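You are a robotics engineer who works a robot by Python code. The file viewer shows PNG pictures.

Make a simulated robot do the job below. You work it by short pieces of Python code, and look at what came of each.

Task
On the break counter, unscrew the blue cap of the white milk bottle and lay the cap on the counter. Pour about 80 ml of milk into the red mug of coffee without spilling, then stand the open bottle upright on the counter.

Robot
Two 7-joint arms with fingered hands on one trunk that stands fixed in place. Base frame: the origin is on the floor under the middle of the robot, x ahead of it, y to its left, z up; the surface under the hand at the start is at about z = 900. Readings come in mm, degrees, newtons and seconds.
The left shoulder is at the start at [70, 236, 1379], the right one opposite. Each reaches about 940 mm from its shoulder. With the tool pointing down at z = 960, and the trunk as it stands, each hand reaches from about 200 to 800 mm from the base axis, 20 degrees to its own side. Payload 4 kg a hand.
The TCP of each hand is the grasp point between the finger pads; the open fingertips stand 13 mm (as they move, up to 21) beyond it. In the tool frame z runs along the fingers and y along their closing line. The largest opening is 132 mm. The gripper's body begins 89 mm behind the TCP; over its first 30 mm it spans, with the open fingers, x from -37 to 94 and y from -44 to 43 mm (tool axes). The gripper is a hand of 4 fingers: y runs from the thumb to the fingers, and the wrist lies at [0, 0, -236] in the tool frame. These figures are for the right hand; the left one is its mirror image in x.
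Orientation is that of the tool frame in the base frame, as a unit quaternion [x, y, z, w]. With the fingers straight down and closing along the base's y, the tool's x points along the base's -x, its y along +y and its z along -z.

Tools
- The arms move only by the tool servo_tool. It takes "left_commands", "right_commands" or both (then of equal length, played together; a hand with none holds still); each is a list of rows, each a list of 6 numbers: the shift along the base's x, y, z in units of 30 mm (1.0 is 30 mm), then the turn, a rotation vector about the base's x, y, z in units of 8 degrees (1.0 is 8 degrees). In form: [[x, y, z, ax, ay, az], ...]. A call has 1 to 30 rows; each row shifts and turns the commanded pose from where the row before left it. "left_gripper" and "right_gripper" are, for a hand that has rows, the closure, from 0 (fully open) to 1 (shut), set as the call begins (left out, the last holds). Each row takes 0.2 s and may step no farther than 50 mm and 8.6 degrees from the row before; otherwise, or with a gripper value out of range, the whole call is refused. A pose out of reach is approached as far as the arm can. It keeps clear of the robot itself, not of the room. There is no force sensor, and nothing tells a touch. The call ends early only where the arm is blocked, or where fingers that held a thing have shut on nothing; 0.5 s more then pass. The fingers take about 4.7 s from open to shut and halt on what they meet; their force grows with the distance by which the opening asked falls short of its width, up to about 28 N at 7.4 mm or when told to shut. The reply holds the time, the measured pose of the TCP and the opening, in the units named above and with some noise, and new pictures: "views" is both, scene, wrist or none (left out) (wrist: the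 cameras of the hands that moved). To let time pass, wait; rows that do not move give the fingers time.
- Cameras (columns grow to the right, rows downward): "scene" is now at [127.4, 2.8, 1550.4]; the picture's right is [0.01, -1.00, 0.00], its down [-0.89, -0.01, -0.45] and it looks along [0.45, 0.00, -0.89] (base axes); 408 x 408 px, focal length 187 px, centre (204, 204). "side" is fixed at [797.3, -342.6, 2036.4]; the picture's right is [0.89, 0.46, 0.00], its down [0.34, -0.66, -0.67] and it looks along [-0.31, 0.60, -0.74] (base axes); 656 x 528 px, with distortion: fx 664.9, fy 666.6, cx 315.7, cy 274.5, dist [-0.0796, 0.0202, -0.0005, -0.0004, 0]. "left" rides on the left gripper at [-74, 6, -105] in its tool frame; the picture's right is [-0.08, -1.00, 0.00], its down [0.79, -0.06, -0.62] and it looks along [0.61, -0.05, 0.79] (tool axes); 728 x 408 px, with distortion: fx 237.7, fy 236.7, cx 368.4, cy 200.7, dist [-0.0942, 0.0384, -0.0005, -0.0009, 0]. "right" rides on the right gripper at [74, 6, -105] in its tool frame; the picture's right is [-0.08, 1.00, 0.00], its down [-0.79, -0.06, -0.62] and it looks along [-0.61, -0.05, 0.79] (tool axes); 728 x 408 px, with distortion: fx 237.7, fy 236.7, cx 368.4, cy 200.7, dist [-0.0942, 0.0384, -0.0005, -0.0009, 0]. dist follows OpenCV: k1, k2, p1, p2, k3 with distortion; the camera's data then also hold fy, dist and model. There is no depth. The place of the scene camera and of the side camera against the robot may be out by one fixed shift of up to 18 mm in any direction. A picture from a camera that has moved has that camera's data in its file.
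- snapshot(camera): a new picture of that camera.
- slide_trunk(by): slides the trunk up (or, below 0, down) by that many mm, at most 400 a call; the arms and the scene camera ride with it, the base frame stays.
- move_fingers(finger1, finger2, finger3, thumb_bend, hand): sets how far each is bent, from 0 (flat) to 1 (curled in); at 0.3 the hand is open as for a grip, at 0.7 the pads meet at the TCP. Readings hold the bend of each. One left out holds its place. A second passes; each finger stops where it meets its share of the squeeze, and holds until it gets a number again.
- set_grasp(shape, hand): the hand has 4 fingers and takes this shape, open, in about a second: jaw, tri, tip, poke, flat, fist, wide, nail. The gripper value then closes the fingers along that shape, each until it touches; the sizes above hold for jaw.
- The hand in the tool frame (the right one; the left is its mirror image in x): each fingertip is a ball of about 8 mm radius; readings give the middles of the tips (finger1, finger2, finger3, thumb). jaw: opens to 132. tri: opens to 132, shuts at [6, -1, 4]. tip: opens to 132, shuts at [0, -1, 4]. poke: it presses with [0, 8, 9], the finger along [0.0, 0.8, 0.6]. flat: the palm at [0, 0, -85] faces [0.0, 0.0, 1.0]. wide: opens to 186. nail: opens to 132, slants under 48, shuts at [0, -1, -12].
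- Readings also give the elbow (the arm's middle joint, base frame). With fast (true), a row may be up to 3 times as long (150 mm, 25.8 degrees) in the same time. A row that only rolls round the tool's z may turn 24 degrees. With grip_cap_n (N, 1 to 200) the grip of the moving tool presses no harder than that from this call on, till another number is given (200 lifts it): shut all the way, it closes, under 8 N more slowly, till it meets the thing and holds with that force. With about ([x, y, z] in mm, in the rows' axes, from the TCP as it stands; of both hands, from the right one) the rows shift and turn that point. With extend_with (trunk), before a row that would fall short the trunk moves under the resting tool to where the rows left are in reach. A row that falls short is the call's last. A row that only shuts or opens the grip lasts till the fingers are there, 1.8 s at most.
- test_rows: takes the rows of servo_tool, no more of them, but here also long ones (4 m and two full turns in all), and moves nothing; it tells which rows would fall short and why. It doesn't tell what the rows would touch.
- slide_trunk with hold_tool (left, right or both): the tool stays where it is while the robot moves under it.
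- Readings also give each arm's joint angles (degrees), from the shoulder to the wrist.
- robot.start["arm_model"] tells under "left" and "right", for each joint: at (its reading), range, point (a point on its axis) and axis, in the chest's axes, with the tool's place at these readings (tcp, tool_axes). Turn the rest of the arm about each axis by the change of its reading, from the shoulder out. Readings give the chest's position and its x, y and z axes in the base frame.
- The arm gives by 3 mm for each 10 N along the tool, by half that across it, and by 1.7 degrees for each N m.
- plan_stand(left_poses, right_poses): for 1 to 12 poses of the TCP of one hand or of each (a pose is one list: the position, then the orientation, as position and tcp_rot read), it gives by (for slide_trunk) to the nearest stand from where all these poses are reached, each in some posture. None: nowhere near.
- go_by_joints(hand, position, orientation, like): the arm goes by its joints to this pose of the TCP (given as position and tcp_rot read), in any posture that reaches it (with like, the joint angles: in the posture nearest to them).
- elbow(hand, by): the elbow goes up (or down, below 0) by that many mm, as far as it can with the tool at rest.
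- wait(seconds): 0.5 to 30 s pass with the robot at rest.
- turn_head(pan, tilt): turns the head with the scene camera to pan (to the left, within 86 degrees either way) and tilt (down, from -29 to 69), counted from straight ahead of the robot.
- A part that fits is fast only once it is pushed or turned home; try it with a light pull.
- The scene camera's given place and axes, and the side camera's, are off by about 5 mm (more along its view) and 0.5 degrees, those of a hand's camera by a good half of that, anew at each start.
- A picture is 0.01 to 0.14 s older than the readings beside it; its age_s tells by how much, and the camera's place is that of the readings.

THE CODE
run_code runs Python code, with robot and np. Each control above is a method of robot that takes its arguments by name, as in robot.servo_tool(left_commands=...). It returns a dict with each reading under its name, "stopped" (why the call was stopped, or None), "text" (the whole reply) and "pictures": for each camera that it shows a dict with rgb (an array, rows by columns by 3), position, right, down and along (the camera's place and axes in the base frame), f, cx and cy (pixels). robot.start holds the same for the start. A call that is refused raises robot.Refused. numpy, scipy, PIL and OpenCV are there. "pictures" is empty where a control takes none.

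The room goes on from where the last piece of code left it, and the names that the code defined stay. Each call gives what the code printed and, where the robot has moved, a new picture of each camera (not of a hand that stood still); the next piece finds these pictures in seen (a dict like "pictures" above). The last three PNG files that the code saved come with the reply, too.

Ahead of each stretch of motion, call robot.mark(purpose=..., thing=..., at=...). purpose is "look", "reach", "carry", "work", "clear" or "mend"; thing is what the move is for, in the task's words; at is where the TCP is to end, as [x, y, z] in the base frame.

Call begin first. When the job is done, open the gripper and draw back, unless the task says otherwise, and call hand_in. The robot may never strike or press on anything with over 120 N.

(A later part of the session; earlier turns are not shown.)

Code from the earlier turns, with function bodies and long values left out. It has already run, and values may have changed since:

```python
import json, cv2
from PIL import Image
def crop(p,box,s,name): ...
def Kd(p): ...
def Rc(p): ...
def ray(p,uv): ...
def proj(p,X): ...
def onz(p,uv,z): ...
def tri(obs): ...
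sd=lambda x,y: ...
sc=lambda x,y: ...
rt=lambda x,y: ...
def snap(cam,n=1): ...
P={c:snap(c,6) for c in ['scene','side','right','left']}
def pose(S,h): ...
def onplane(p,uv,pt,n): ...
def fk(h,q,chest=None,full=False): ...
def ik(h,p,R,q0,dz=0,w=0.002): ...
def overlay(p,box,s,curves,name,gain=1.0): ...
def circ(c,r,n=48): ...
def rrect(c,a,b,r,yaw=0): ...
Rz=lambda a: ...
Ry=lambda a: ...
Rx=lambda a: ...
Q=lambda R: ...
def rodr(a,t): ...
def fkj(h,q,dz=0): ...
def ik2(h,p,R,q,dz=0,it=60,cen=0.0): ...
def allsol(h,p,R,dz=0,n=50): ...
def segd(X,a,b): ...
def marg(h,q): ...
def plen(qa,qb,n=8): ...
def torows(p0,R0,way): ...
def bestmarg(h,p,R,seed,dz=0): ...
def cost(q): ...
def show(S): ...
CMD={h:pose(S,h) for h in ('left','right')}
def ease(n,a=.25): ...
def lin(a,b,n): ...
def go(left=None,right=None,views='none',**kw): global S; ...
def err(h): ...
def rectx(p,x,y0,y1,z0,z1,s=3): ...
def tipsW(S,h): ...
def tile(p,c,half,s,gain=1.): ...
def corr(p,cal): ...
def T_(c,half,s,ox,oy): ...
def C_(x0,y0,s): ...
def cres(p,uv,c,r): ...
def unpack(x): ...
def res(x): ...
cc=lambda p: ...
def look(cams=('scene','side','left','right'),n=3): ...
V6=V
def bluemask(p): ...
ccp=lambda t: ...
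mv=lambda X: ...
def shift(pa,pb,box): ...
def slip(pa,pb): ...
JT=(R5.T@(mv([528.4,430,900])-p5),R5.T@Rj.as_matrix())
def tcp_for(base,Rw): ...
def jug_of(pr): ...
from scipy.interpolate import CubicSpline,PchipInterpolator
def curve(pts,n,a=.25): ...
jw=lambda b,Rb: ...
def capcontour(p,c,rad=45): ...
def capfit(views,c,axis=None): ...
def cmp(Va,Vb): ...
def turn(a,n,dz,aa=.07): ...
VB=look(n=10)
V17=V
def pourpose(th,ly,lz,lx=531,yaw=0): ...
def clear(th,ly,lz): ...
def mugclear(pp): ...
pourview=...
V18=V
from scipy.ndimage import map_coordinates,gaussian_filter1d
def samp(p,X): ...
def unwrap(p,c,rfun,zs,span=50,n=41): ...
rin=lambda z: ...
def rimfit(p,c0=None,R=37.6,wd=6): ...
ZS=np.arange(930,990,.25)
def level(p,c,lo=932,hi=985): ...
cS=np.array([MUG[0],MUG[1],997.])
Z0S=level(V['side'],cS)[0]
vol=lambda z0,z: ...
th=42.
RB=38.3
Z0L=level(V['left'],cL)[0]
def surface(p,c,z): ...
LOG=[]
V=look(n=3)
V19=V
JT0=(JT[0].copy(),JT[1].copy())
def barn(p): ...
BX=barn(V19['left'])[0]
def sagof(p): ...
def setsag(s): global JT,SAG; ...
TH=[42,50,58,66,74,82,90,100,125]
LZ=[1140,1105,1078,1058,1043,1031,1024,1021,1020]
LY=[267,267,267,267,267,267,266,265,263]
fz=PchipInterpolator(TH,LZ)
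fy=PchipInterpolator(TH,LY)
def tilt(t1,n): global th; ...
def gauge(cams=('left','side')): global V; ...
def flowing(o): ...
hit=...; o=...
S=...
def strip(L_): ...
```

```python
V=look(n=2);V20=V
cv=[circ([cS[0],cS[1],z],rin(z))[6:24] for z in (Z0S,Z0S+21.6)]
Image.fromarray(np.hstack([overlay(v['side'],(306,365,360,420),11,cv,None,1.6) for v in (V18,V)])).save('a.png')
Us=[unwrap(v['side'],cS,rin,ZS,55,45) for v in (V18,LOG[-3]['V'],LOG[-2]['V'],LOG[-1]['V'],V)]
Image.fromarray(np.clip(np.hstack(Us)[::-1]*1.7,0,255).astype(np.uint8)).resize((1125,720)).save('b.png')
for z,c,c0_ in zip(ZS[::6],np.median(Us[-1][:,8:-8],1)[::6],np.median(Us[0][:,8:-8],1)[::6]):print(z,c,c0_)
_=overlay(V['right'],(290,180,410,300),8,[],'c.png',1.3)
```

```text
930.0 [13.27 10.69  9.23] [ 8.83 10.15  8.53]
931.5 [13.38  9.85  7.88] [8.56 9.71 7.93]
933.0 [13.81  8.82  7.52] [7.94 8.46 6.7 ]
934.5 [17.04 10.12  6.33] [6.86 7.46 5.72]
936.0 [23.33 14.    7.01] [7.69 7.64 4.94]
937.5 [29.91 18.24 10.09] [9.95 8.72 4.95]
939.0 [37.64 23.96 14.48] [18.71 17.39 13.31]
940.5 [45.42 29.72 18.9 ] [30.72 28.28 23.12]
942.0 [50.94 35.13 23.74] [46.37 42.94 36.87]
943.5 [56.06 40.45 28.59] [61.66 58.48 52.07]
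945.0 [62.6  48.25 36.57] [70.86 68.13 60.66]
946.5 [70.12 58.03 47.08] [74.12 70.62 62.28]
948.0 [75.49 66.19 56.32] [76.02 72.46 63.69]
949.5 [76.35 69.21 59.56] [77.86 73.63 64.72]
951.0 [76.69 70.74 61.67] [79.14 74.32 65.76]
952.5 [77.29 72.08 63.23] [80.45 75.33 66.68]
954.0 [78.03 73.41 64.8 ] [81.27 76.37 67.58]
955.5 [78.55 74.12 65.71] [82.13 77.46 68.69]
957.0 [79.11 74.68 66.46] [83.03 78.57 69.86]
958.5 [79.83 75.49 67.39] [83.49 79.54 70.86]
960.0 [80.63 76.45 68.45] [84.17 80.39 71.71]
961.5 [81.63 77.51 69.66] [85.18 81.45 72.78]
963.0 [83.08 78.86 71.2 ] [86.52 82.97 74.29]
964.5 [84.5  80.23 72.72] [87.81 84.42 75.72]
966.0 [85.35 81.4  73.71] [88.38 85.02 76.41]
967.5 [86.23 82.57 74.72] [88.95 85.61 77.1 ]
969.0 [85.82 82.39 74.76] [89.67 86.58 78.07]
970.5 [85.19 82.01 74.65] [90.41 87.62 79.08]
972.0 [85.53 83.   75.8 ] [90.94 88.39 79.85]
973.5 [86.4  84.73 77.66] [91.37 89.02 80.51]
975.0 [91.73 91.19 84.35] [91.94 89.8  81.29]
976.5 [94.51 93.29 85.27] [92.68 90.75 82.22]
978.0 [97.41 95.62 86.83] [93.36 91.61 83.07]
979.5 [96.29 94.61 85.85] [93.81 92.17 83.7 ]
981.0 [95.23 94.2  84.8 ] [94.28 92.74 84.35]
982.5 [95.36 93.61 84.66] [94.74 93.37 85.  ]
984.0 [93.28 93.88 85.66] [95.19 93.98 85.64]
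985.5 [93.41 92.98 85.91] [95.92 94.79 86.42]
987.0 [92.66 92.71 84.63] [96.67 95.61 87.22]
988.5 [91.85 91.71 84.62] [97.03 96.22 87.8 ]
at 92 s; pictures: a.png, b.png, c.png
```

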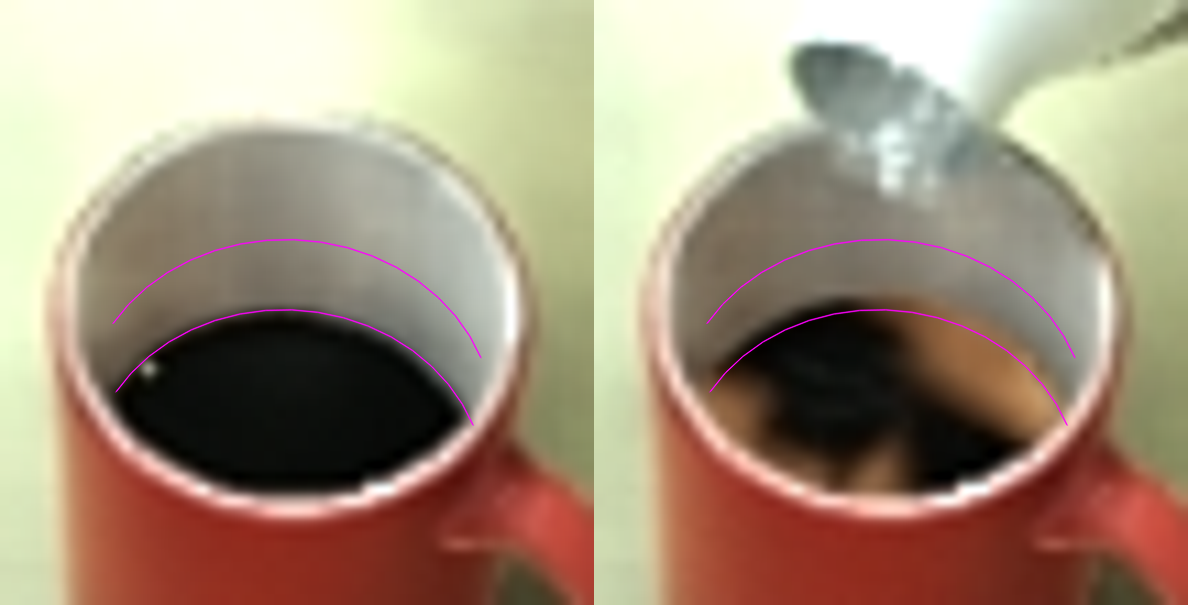

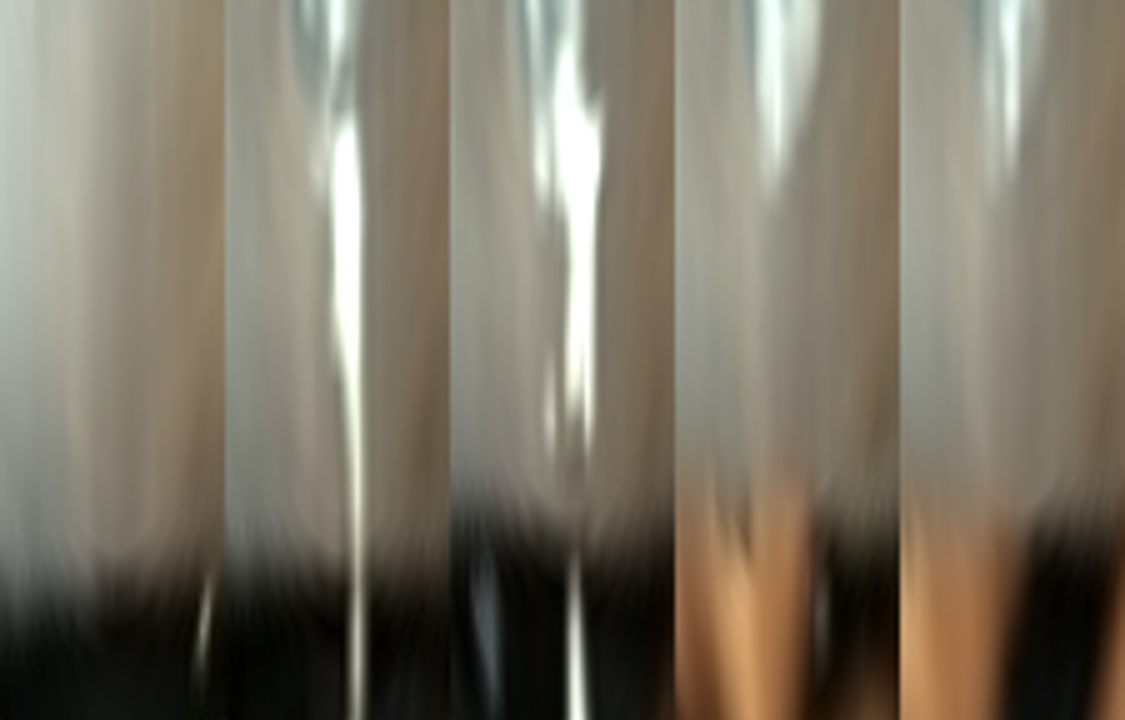

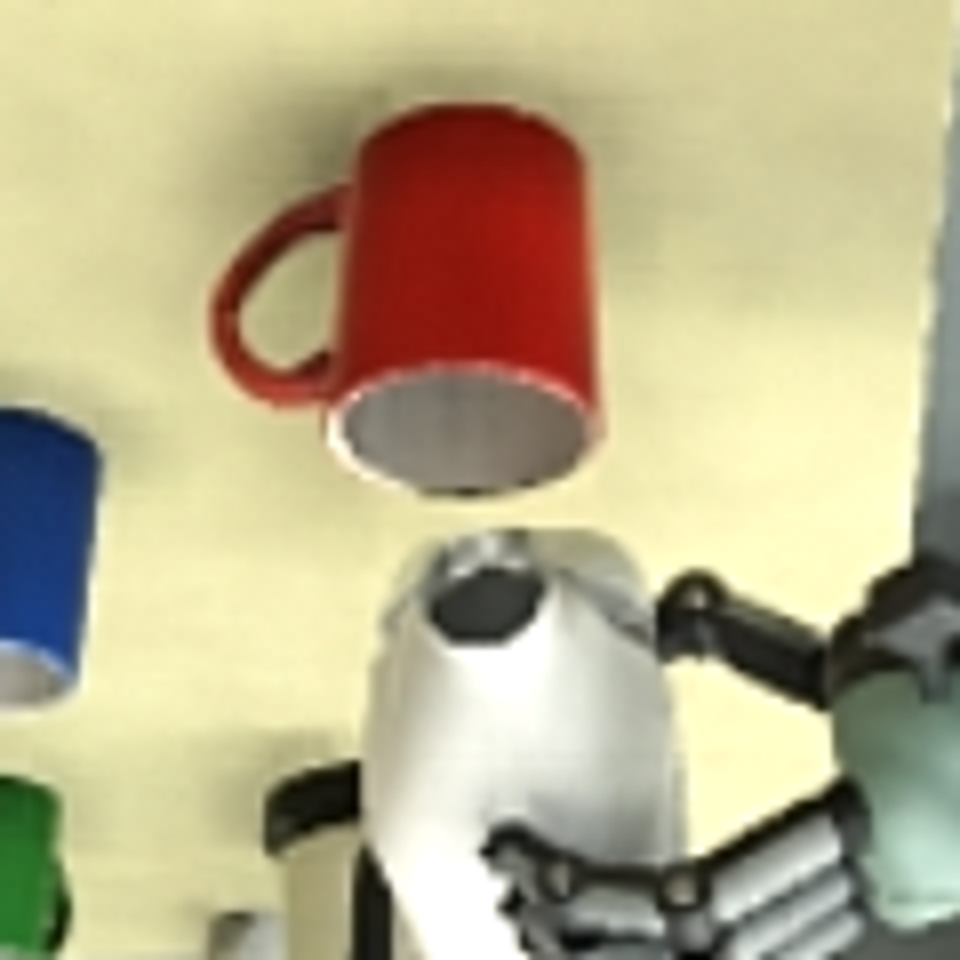

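```python
def level2(p,c,lo,hi,cols=None,span=55,sig=4):
    U=unwrap(p,c,rin,ZS,span,45)
    if cols is None: cols=np.r_[0:17,32:43]
    F=np.dstack([U.mean(2),1.3*(U[...,0]-U[...,2])])[:,cols]
    g=np.linalg.norm(gaussian_filter1d(F,sig,axis=0,order=1),axis=2);g[(ZS<lo)|(ZS>hi)]=0
    g=g/(g.max(0)+.5);m=np.nanmean(g,1);k=np.argmax(m);s=slice(max(k-20,0),k+21);ww=np.maximum(m[s]-.65*m[k],0)
    return float((ZS[s]*ww).sum()/ww.sum()),float(m[k])
for v in [V18,LOG[-6]['V']]+[o['V'] for o in LOG[-4:]]+[V20]+[look(('side',),1) for i in range(3)]:
    z,q=level2(v['side'],cS,934,974);print(round(z,2),round(q,2),round(vol(Z0S,z),1))
```

```text
940.7 0.73 -4.6
940.7 0.73 -4.6
940.79 0.72 -4.3
942.41 0.8 1.6
946.26 0.73 15.7
945.5 0.68 12.9
945.86 0.74 14.2
946.2 0.74 15.5
946.14 0.74 15.3
946.09 0.74 15.1
at 92 s; pictures: none, as the robot has not moved
```

```python
def colg(p,sig=4):
    U=unwrap(p,cS,rin,ZS,55,45);F=np.dstack([U.mean(2),1.3*(U[...,0]-U[...,2])])
    return np.linalg.norm(gaussian_filter1d(F,sig,axis=0,order=1),axis=2)
def peak(m,Z):
    k=np.argmax(m);s=slice(max(k-20,0),k+21);ww=np.maximum(m[s]-.65*m[k],0);return float((Z[s]*ww).sum()/ww.sum())
def colz(p,lo,hi):
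    g=colg(p);g[(ZS<lo)|(ZS>hi)]=0;return np.array([peak(g[:,j],ZS) for j in range(45)])
z0c=colz(VB['side'],932,955);j=np.arange(45);z0c=np.polyval(np.polyfit(j[:39],z0c[:39],2),j);print(z0c)
V=look(('side',),6);print(colz(V['side'],936,965)-z0c)
DZ=np.arange(-6,36,.25)
def rise(p,lo=-5,hi=33,cols=np.r_[2:17,32:42]):
    g=colg(p);G_=np.stack([np.interp(z0c[j]+DZ,ZS,g[:,j]) for j in cols],1);G_[(DZ<lo)|(DZ>hi)]=0
    m=(G_/(G_.max(0)+.5)).mean(1);return peak(m,DZ),float(m.max())
for v in [V18,LOG[-6]['V']]+[o['V'] for o in LOG[-4:]]+[V20,V]:
    z,q=rise(v['side']);print(round(z,2),round(q,2),round(vol(941,941+z),1))
```

```text
[939.69 939.79 939.88 939.98 940.07 940.16 940.24 940.33 940.41 940.5  940.58 940.66 940.74 940.82 940.89 940.97 941.04 941.11 941.18 941.25 941.32
 941.38 941.45 941.51 941.57 941.63 941.69 941.75 941.8  941.86 941.91 941.96 942.01 942.06 942.1  942.15 942.19 942.23 942.27 942.31 942.35 942.39
 942.42 942.45 942.49]
[ 5.52  4.68  7.81  6.93  6.63  6.47  6.32  6.09  5.86  5.98  5.95  6.04  5.79  5.51  5.74  5.51  5.32  5.61  5.7   5.31  4.94  4.6   4.21  4.
  4.01  4.13  4.34  4.68  4.95  4.72  3.82  3.83  4.29  4.19  3.25  3.78  3.86  3.22  3.88  3.77  3.55  4.    3.87 -4.52 -3.3 ]
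-0.23 0.76 -0.8
-0.23 0.75 -0.8
-0.14 0.74 -0.5
1.23 0.76 4.5
4.92 0.63 18.0
3.68 0.67 13.4
4.3 0.73 15.7
4.58 0.72 16.7
at 92 s; pictures: none, as the robot has not moved
```

```python
hprev=4.5
def g2():
    global V,hprev
    V=look(('side',),1);h,q=rise(V['side'],hprev-4,min(hprev+9,31));hprev=max(h,hprev-.5)
    o=dict(t=S['time_s'],th=th,h=h,q=q,vs=vol(941,941+h),V=V);LOG.append(o)
    print(f"t {o['t']} th {th:.1f} rise {h:.1f} q {q:.2f} {o['vs']:.1f} ml");return o
n0=len(LOG)
tilt(98.5,3);H=[g2()]
for it in range(30):
    k=min(3,len(H)-1);rate=(H[-1]['vs']-H[-1-k]['vs'])/(H[-1]['t']-H[-1-k]['t']) if k else 10
    if H[-1]['vs']+max(rate,0)*.7>=81 or H[-1]['q']<.35 or S['stopped']:break
    if it>=2 and rate<9 and th<101.6 and H[-1]['th']==H[-2]['th']: tilt(th+.6,2)
    else: S=robot.wait(seconds=.5)
    H.append(g2())
tilt(94,2);g2()
L_=LOG[n0:];idx=np.unique(np.linspace(0,len(L_)-1,12).astype(int));ims=[overlay(L_[i]['V']['side'],(303,360,363,425),5,[],None,1.4) for i in idx]
ims+=[ims[-1]*0]*(12-len(ims));Image.fromarray(np.vstack([np.hstack(ims[i:i+4]) for i in (0,4,8)])).save('a.png')
```

```text
t 92.8 th 98.5 rise 7.1 q 0.67 26.1 ml
t 93.4 th 98.5 rise 6.4 q 0.71 23.5 ml
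t 93.9 th 98.5 rise 7.9 q 0.63 29.0 ml
t 94.7 th 99.1 rise 11.2 q 0.60 41.3 ml
t 95.2 th 99.1 rise 10.6 q 0.58 38.8 ml
t 96.0 th 99.7 rise 13.5 q 0.59 49.5 ml
t 96.5 th 99.7 rise 15.0 q 0.58 55.1 ml
t 97.0 th 100.3 rise 16.0 q 0.56 58.8 ml
t 97.5 th 100.3 rise 18.1 q 0.60 66.7 ml
t 98.1 th 100.3 rise 20.3 q 0.60 74.9 ml
t 99.2 th 94.0 rise 21.2 q 0.47 78.6 ml
at 99 s; pictures: scene, side, a.png
```

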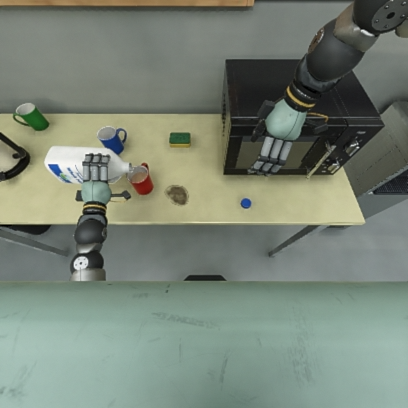

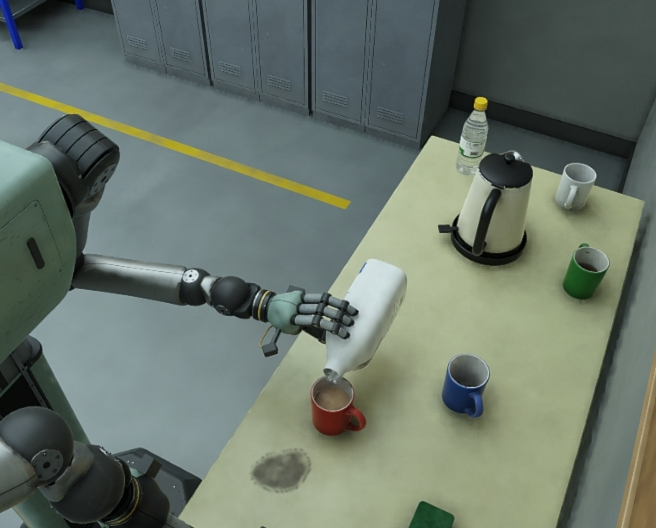

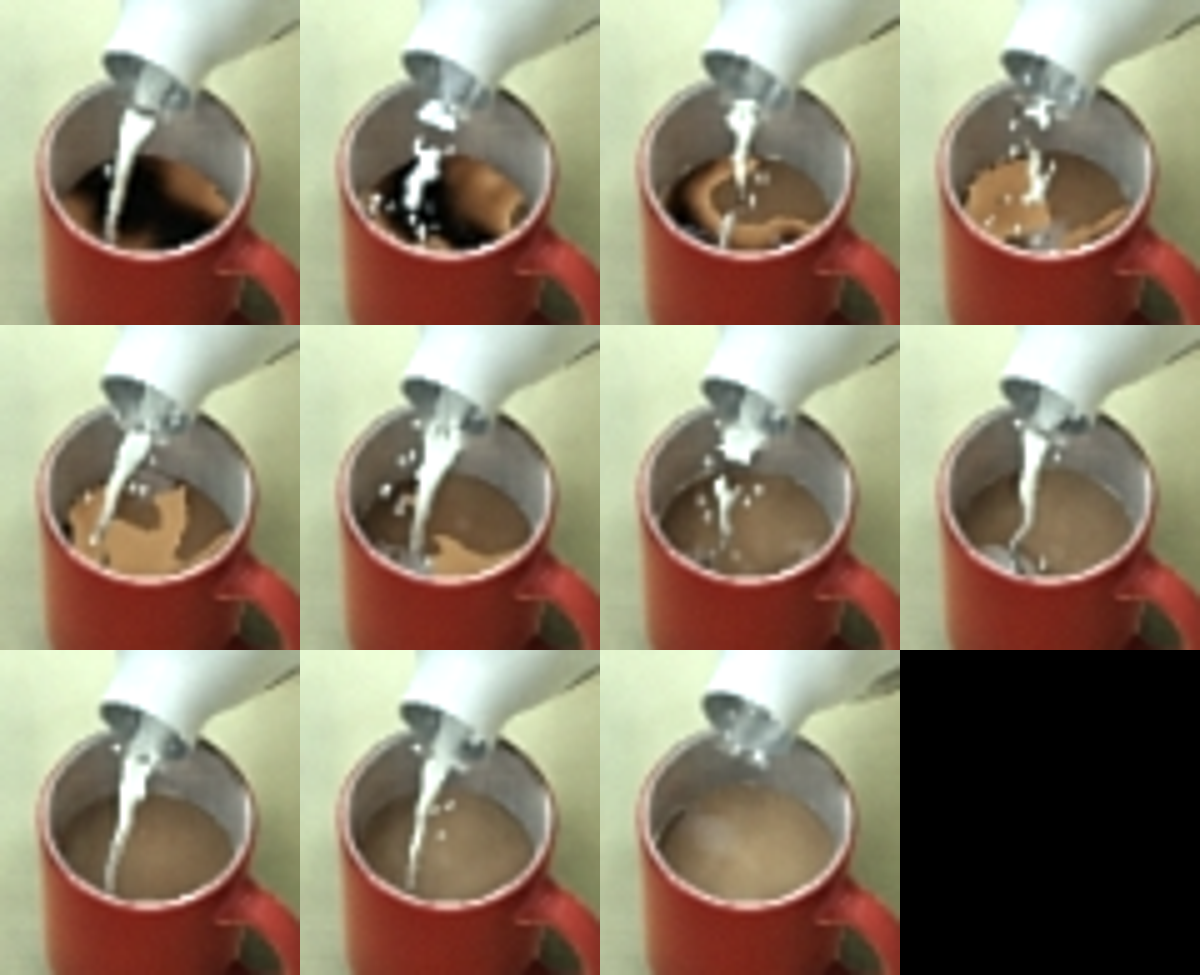

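```python
S=robot.wait(seconds=1)
V=look(('side','scene','right','left'),5);V21=V
h,q=rise(V['side'],12,31);print(h,q,vol(941,941+h));print(colz(V['side'],953,972)-z0c)
cv=[circ([cS[0],cS[1],z],rin(z))[6:24] for z in (941.3,941.3+21.6)]
Image.fromarray(np.hstack([overlay(V['side'],(306,365,360,420),11,c,None,1.6) for c in ([],cv)])).save('a.png')
cv=[circ([cS[0],cS[1],z],rin(z))[np.r_[44:48,0:12]] for z in (941.3,941.3+21.6)]
Image.fromarray(np.hstack([overlay(v['scene'],(120,156,160,196),14,cv,None,1.2) for v in (V18,V)])).save('b.png')
```

```text
21.629808849551193 0.6111362871471057 80.03351014967586
[22.8  22.24 22.6  21.76 21.76 20.74 22.42 21.28 19.9  21.26 21.92 22.   21.67 21.58 22.25 21.78 21.52 20.72 30.71 30.62 19.69 19.42 19.54 18.23
 18.27 17.87 17.97 18.1  18.37 16.85 17.5  19.68 20.73 18.84 19.88 21.25 22.2  22.62 21.55 22.62 21.66 19.95 20.74 21.74 21.15]
at 102 s; pictures: scene, side, a.png, b.png
```

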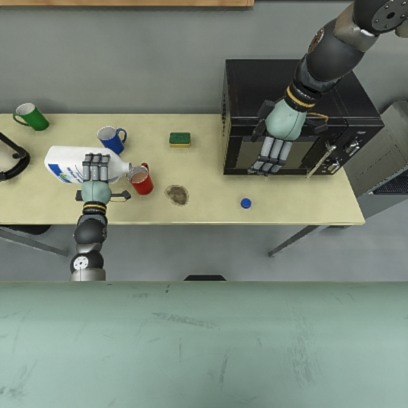

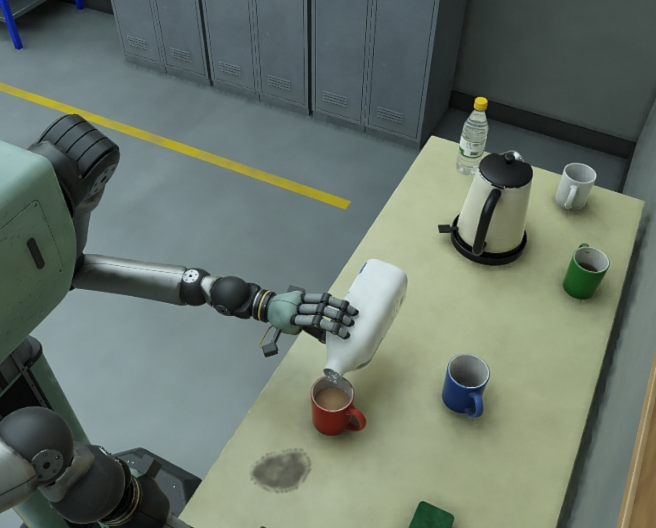

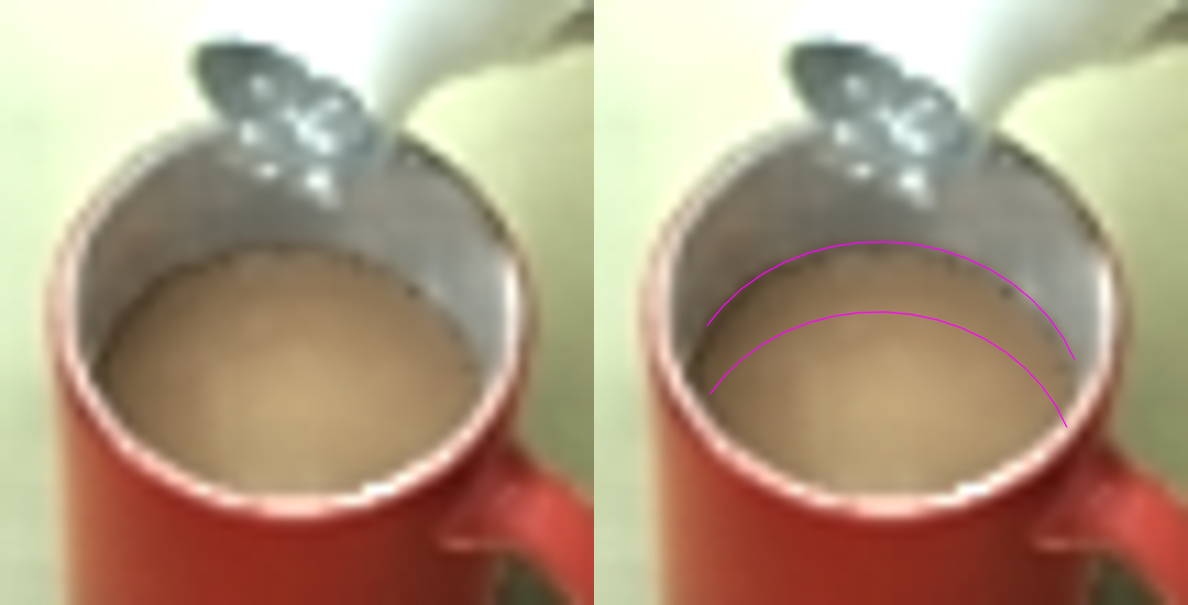

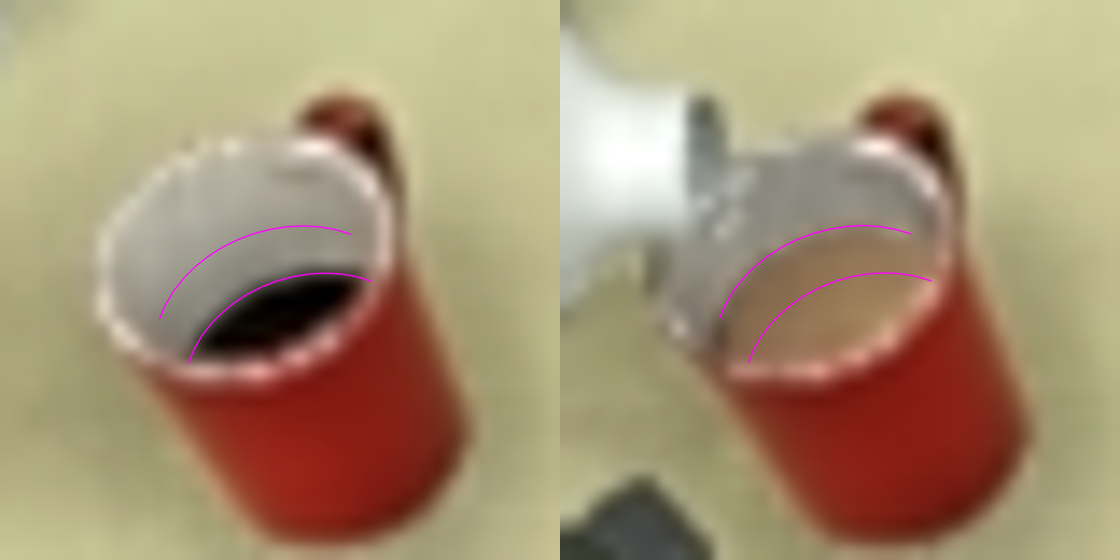

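```python
robot.mark(purpose='carry',thing='white milk bottle',at=[520,456,1054])
ts=th+(42-th)*ease(22,.3);go(left=[pourpose(t,fy(t),fz(t)+10*np.clip((85-t)/25,0,1)) for t in ts]);th=42;show(S)
V=look(n=4);V22=V;print('sag',sagof(V['left']),barn(V['left']))
cL,n=rimfit(V['left'],np.array([531,256,997.]),R=RB);print(cL,n)
z,q=level2(V['left'],cL,950,975,cols=np.arange(45),sig=2);print(z,q,vol(Z0L,z))
c18,_=rimfit(V18['left'],R=RB);print(level2(V18['left'],c18,932,975,cols=np.arange(45),sig=2))
print(rise(V['side'],12,31))
u=proj(V['left'],cL)[0].astype(int)
_=overlay(V['left'],(u[0]-90,u[1]-75,min(u[0]+110,728),u[1]+95),6,[circ([cL[0],cL[1],Z0L+21.6+cL[2]-997],rin(962))[:3]],'a.png',1.2)
```

```text
left [518.5, 353.9, 1121.5] [0.282, 0.673, 0.32, 0.605] w 59.9 q [-24.1, -4.7, 25.5, 133.7, -21.5, -20.0, 52.4] tips [[-23.0, 29.4, 5.4], [-0.2, 33.2, 4.7], [23.1, 31.9, 5.3], [-0.2, -46.8, 3.5]]
right [465.6, -129.8, 1179.7] [-0.7, 0.703, 0.093, 0.091] w 92.7 q [118.6, 44.5, -106.7, 119.0, -67.9, 23.2, -11.5] tips [[23.2, 54.4, 4.6], [0.6, 54.6, 5.7], [-22.8, 53.6, 5.3], [-0.3, -56.0, 3.1]]
t 107.0 stopped None chest [3.6, -0.1, 1378.2]
sag 7.52146091948716 [407.14 328.55]
[531.83 255.09 997.33] 32
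961.0012408643297 0.6611712520679884 74.18803390385182
(941.343812277798, 0.8014820991669797)
(21.628326048132504, 0.622024556223869)
at 107 s; pictures: scene, left, side, a.png
```

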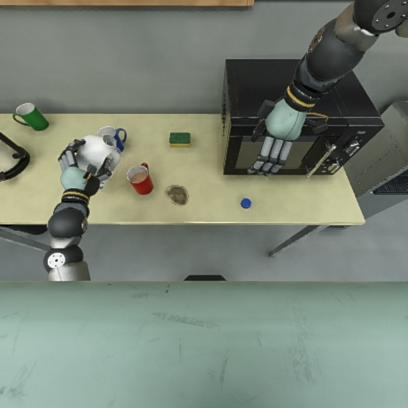

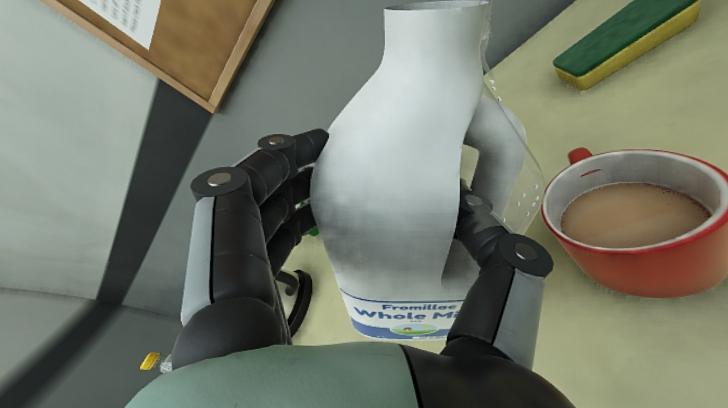

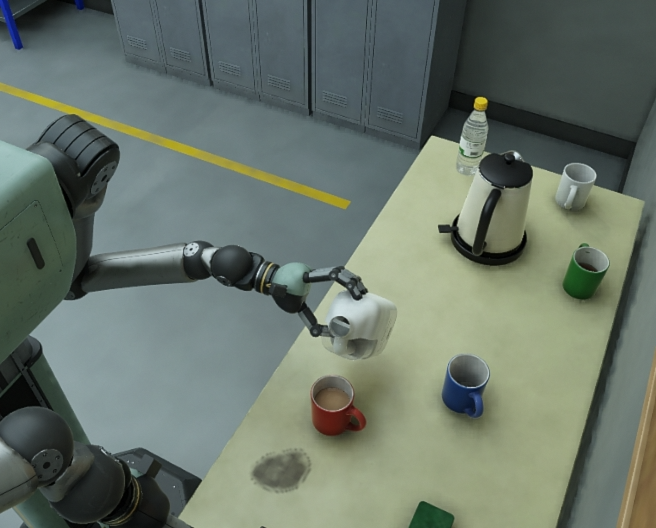

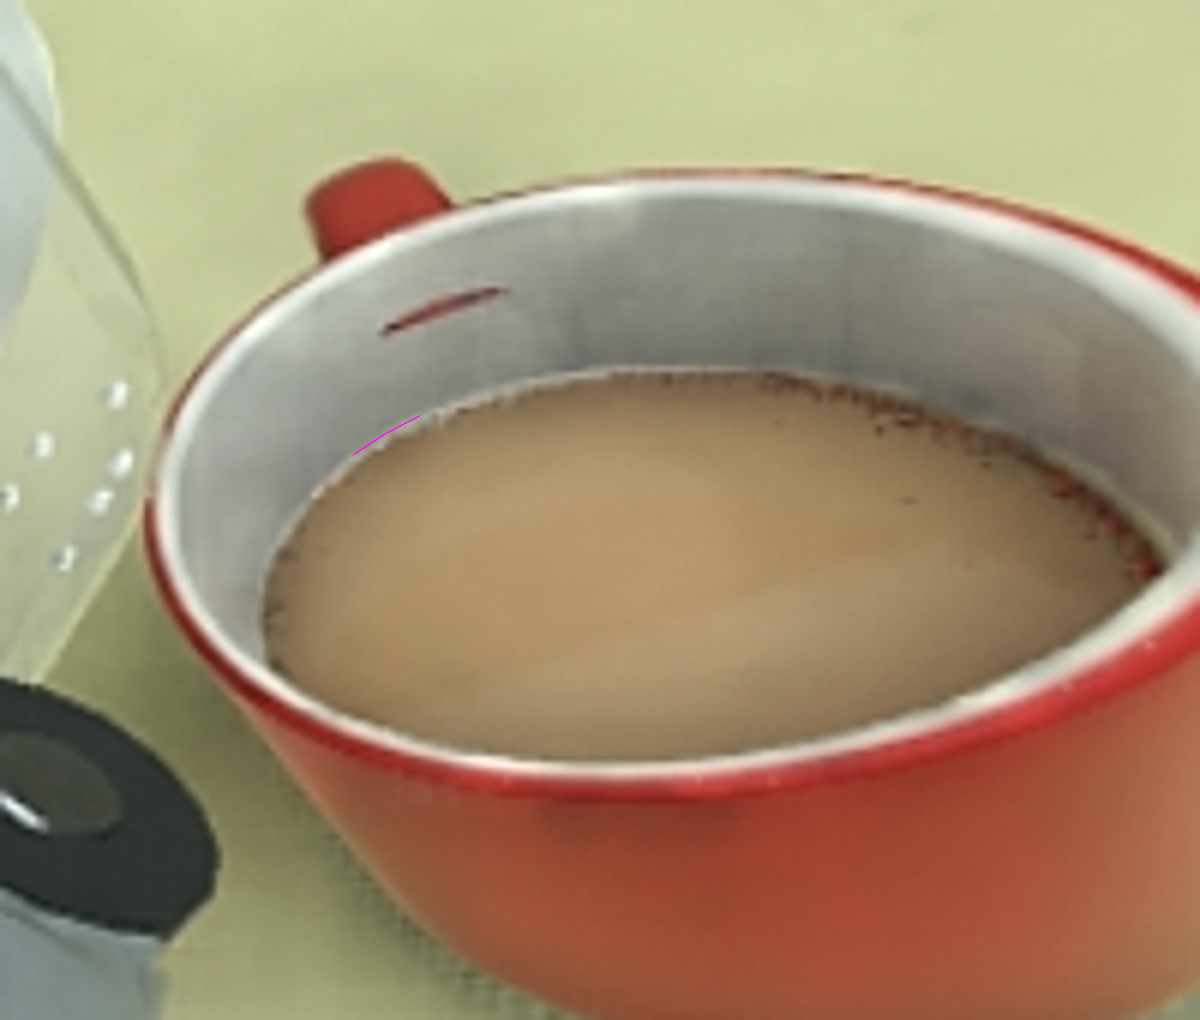

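```python
b0,Rb0=jug_of(CMD['left']);print(b0)
HB=np.array([530,431,916.])
w=[tcp_for(b0+(HB-b0)*s,Rx(42*(1-s))) for s in ease(14,.3)];print([mugclear(x) for x in w])
t=robot.test_rows(left_commands=torows(*CMD['left'],w))['text'];print(t)
if t.startswith('every'):
    robot.mark(purpose='carry',thing='white milk bottle',at=[float(v) for v in w[-1][0]-[0,0,16]])
    go(left=w);show(S);print(err('left'))
    V=look(n=4);V23=V;print('sag',sagof(V['left']),barn(V['left']))
    b,Rb=jug_of(pose(S,'left'));cv=jw(b,Rb)
    Image.fromarray(np.hstack([overlay(cc(P['side']),(325,250,420,390),6,[],None,1.2),overlay(V['side'],(325,250,420,390),6,[],None,1.2)])).save('a.png')
    Image.fromarray(np.hstack([overlay(cc(P['scene']),(45,130,125,205),8,[],None),overlay(V['scene'],(45,130,125,205),8,[],None)])).save('b.png')
    _=overlay(V['right'],(300,220,400,340),8,cv,'c.png',1.2)
```

```text
[527.   440.3  984.43]
[46, 47, 49, 52, 55, 58, 62, 66, 70, 74, 78, 81, 81, 81]
every row is in reach
left fingertips at the last pose, as now bent (base frame): [[529.0, 484.0, 1102.0], [526.0, 491.0, 1080.0], [524.0, 494.0, 1057.0], [525.0, 412.0, 1068.0]]
left [518.7, 459.3, 1077.0] [0.047, 0.743, 0.059, 0.665] w 60.0 q [-20.3, 7.3, 40.6, 118.5, -36.5, -9.1, 106.3] tips [[-23.0, 29.4, 5.4], [0.0, 33.3, 4.8], [23.1, 31.9, 5.3], [-0.2, -46.8, 3.5]]
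right [464.7, -127.5, 1181.6] [-0.7, 0.703, 0.093, 0.091] w 92.7 q [118.6, 44.5, -106.7, 119.1, -67.9, 23.2, -11.5] tips [[23.2, 54.4, 4.6], [0.6, 54.6, 5.7], [-22.8, 53.6, 5.3], [-0.3, -56.0, 3.1]]
t 110.2 stopped None chest [4.3, 1.9, 1379.5]
(array([-3.22,  0.69,  1.03]), array([-0.09, -0.06, -0.15]))
sag 6.24561466682827 [403.8  329.22]
at 110 s; pictures: scene, left, side, a.png, b.png, c.png
```

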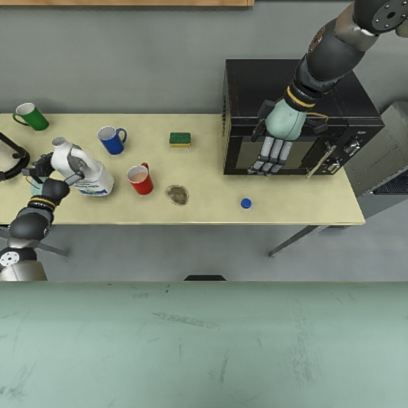

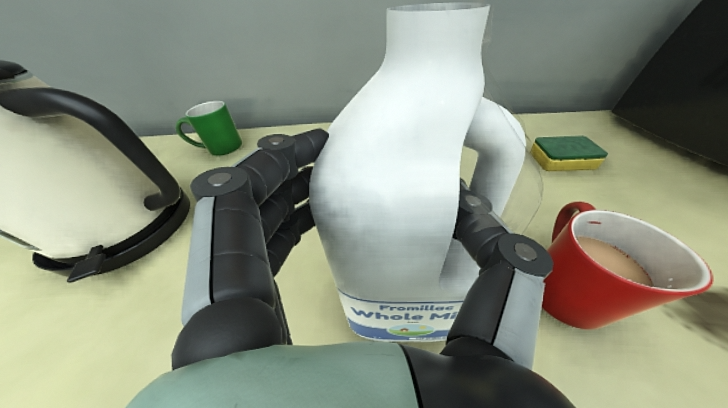

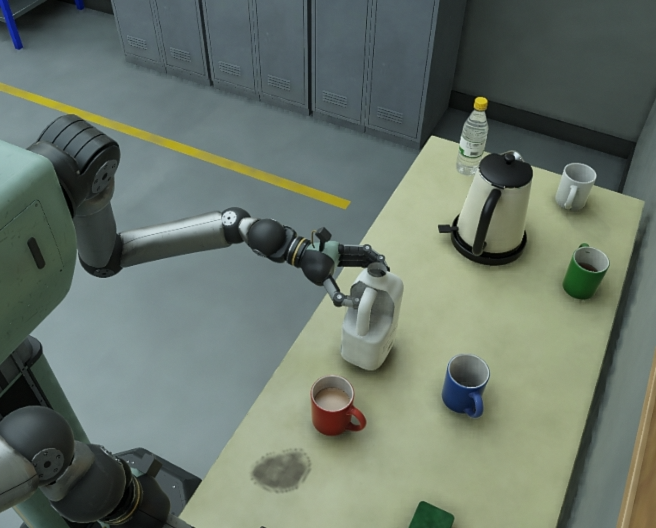

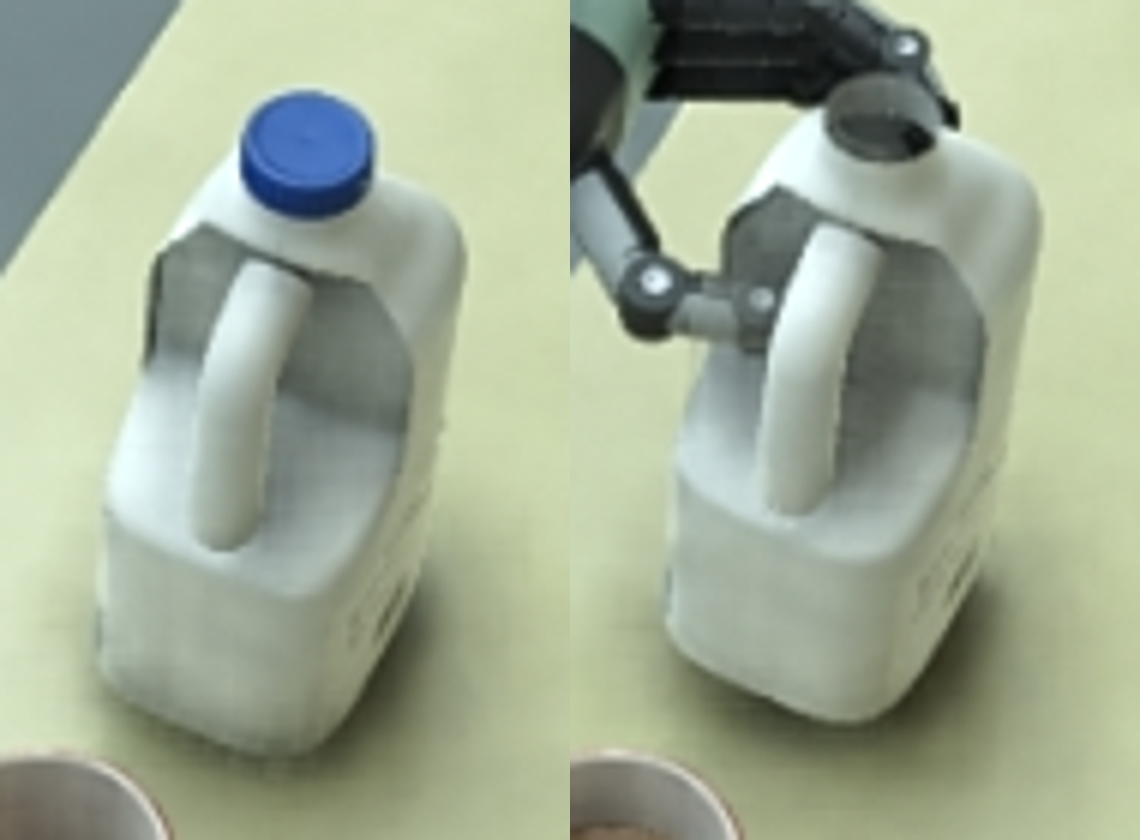

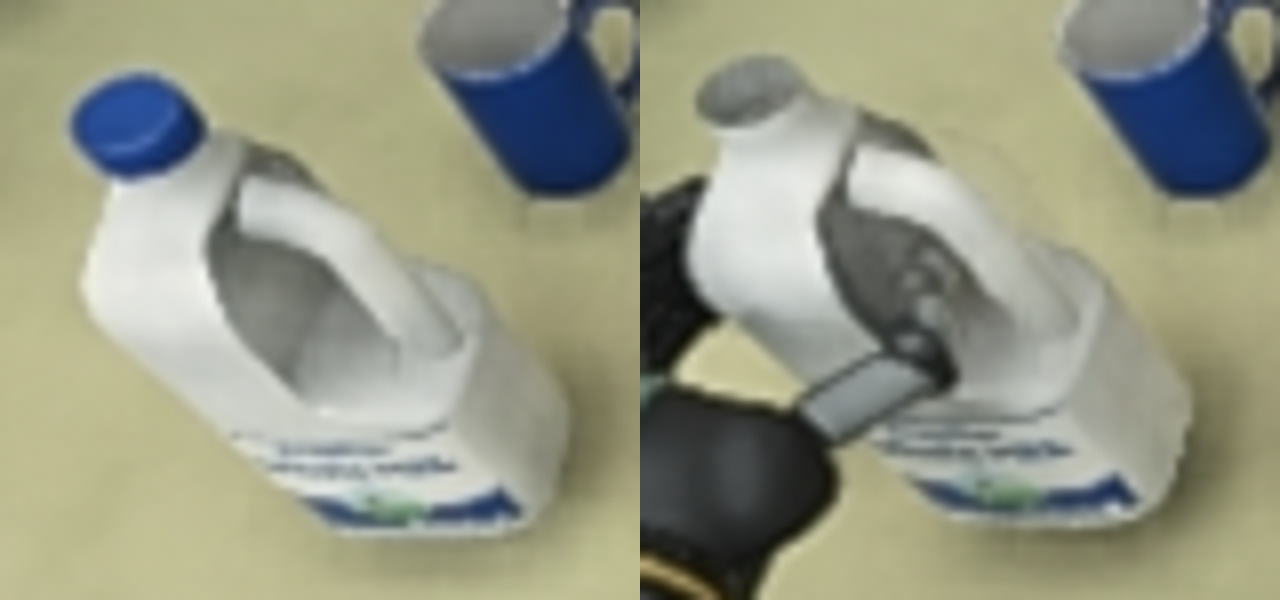

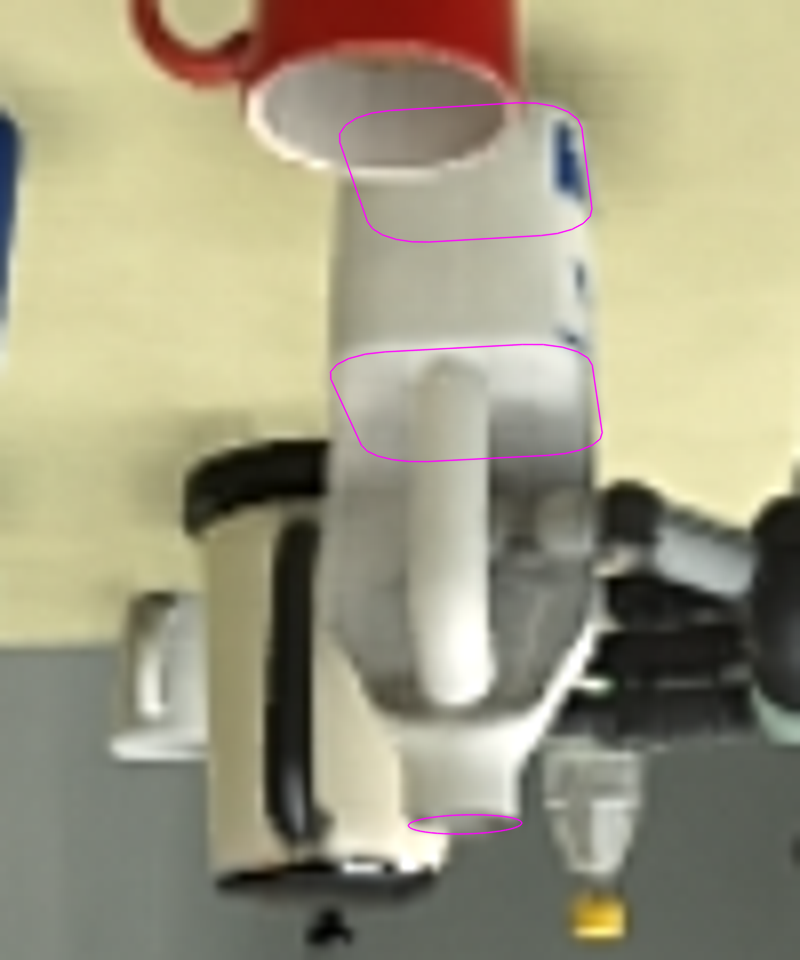

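```python
fs=C_(325,250,6);fc=C_(45,130,8);ds=[]
for a_,b_,c_,d_ in [((278,266),(240,200),(851-570,227),(850-640,172)),((222,551),(463,345),(793-570,515),(1080-640,325))]:
    d=tri([(V['side'],fs([c_])[0]),(V['scene'],fc([d_])[0])])[0]-tri([(cc(P['side']),fs([a_])[0]),(cc(P['scene']),fc([b_])[0])])[0];print(d);ds.append(d[2])
dz=float(np.clip((np.mean(ds)+16)/2+1,14.5,18.5));print(dz)
go(left=lin(CMD['left'],(CMD['left'][0]-[0,0,dz],CMD['left'][1]),7));show(S);print(err('left'))
V=look(n=3);V24=V;print(barn(V['left']));slip(V23['left'],V['left'])
Image.fromarray(np.hstack([overlay(cc(P['side']),(325,250,420,390),6,[],None,1.2),overlay(V['side'],(325,250,420,390),6,[],None,1.2)])).save('a.png')
Image.fromarray(np.hstack([overlay(cc(P['scene']),(45,130,125,205),8,[],None),overlay(V['scene'],(45,130,125,205),8,[],None)])).save('b.png')
```

```text
[-0.61  1.   16.62]
[-1.25  1.51 16.66]
17.32171048218686
left [521.4, 460.8, 1060.6] [0.047, 0.743, 0.058, 0.665] w 60.0 q [-20.1, 6.8, 39.9, 115.8, -35.8, -7.2, 104.0] tips [[-23.0, 29.4, 5.4], [0.0, 33.3, 4.8], [23.1, 31.9, 5.3], [-0.2, -46.8, 3.5]]
right [464.4, -127.7, 1181.8] [-0.7, 0.703, 0.093, 0.091] w 92.7 q [118.6, 44.5, -106.7, 119.0, -67.9, 23.2, -11.5] tips [[23.2, 54.4, 4.6], [0.6, 54.6, 5.7], [-22.8, 53.6, 5.3], [-0.3, -56.0, 3.1]]
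t 111.9 stopped None chest [3.8, 1.6, 1379.5]
(array([-0.52,  2.19,  1.95]), array([-0.18, -0.05, -0.23]))
[403.81 329.2 ]
label [ 0.14 -0.13  0.99] neck [-0.32 -0.45  1.  ]
at 112 s; pictures: scene, left, side, a.png, b.png
```

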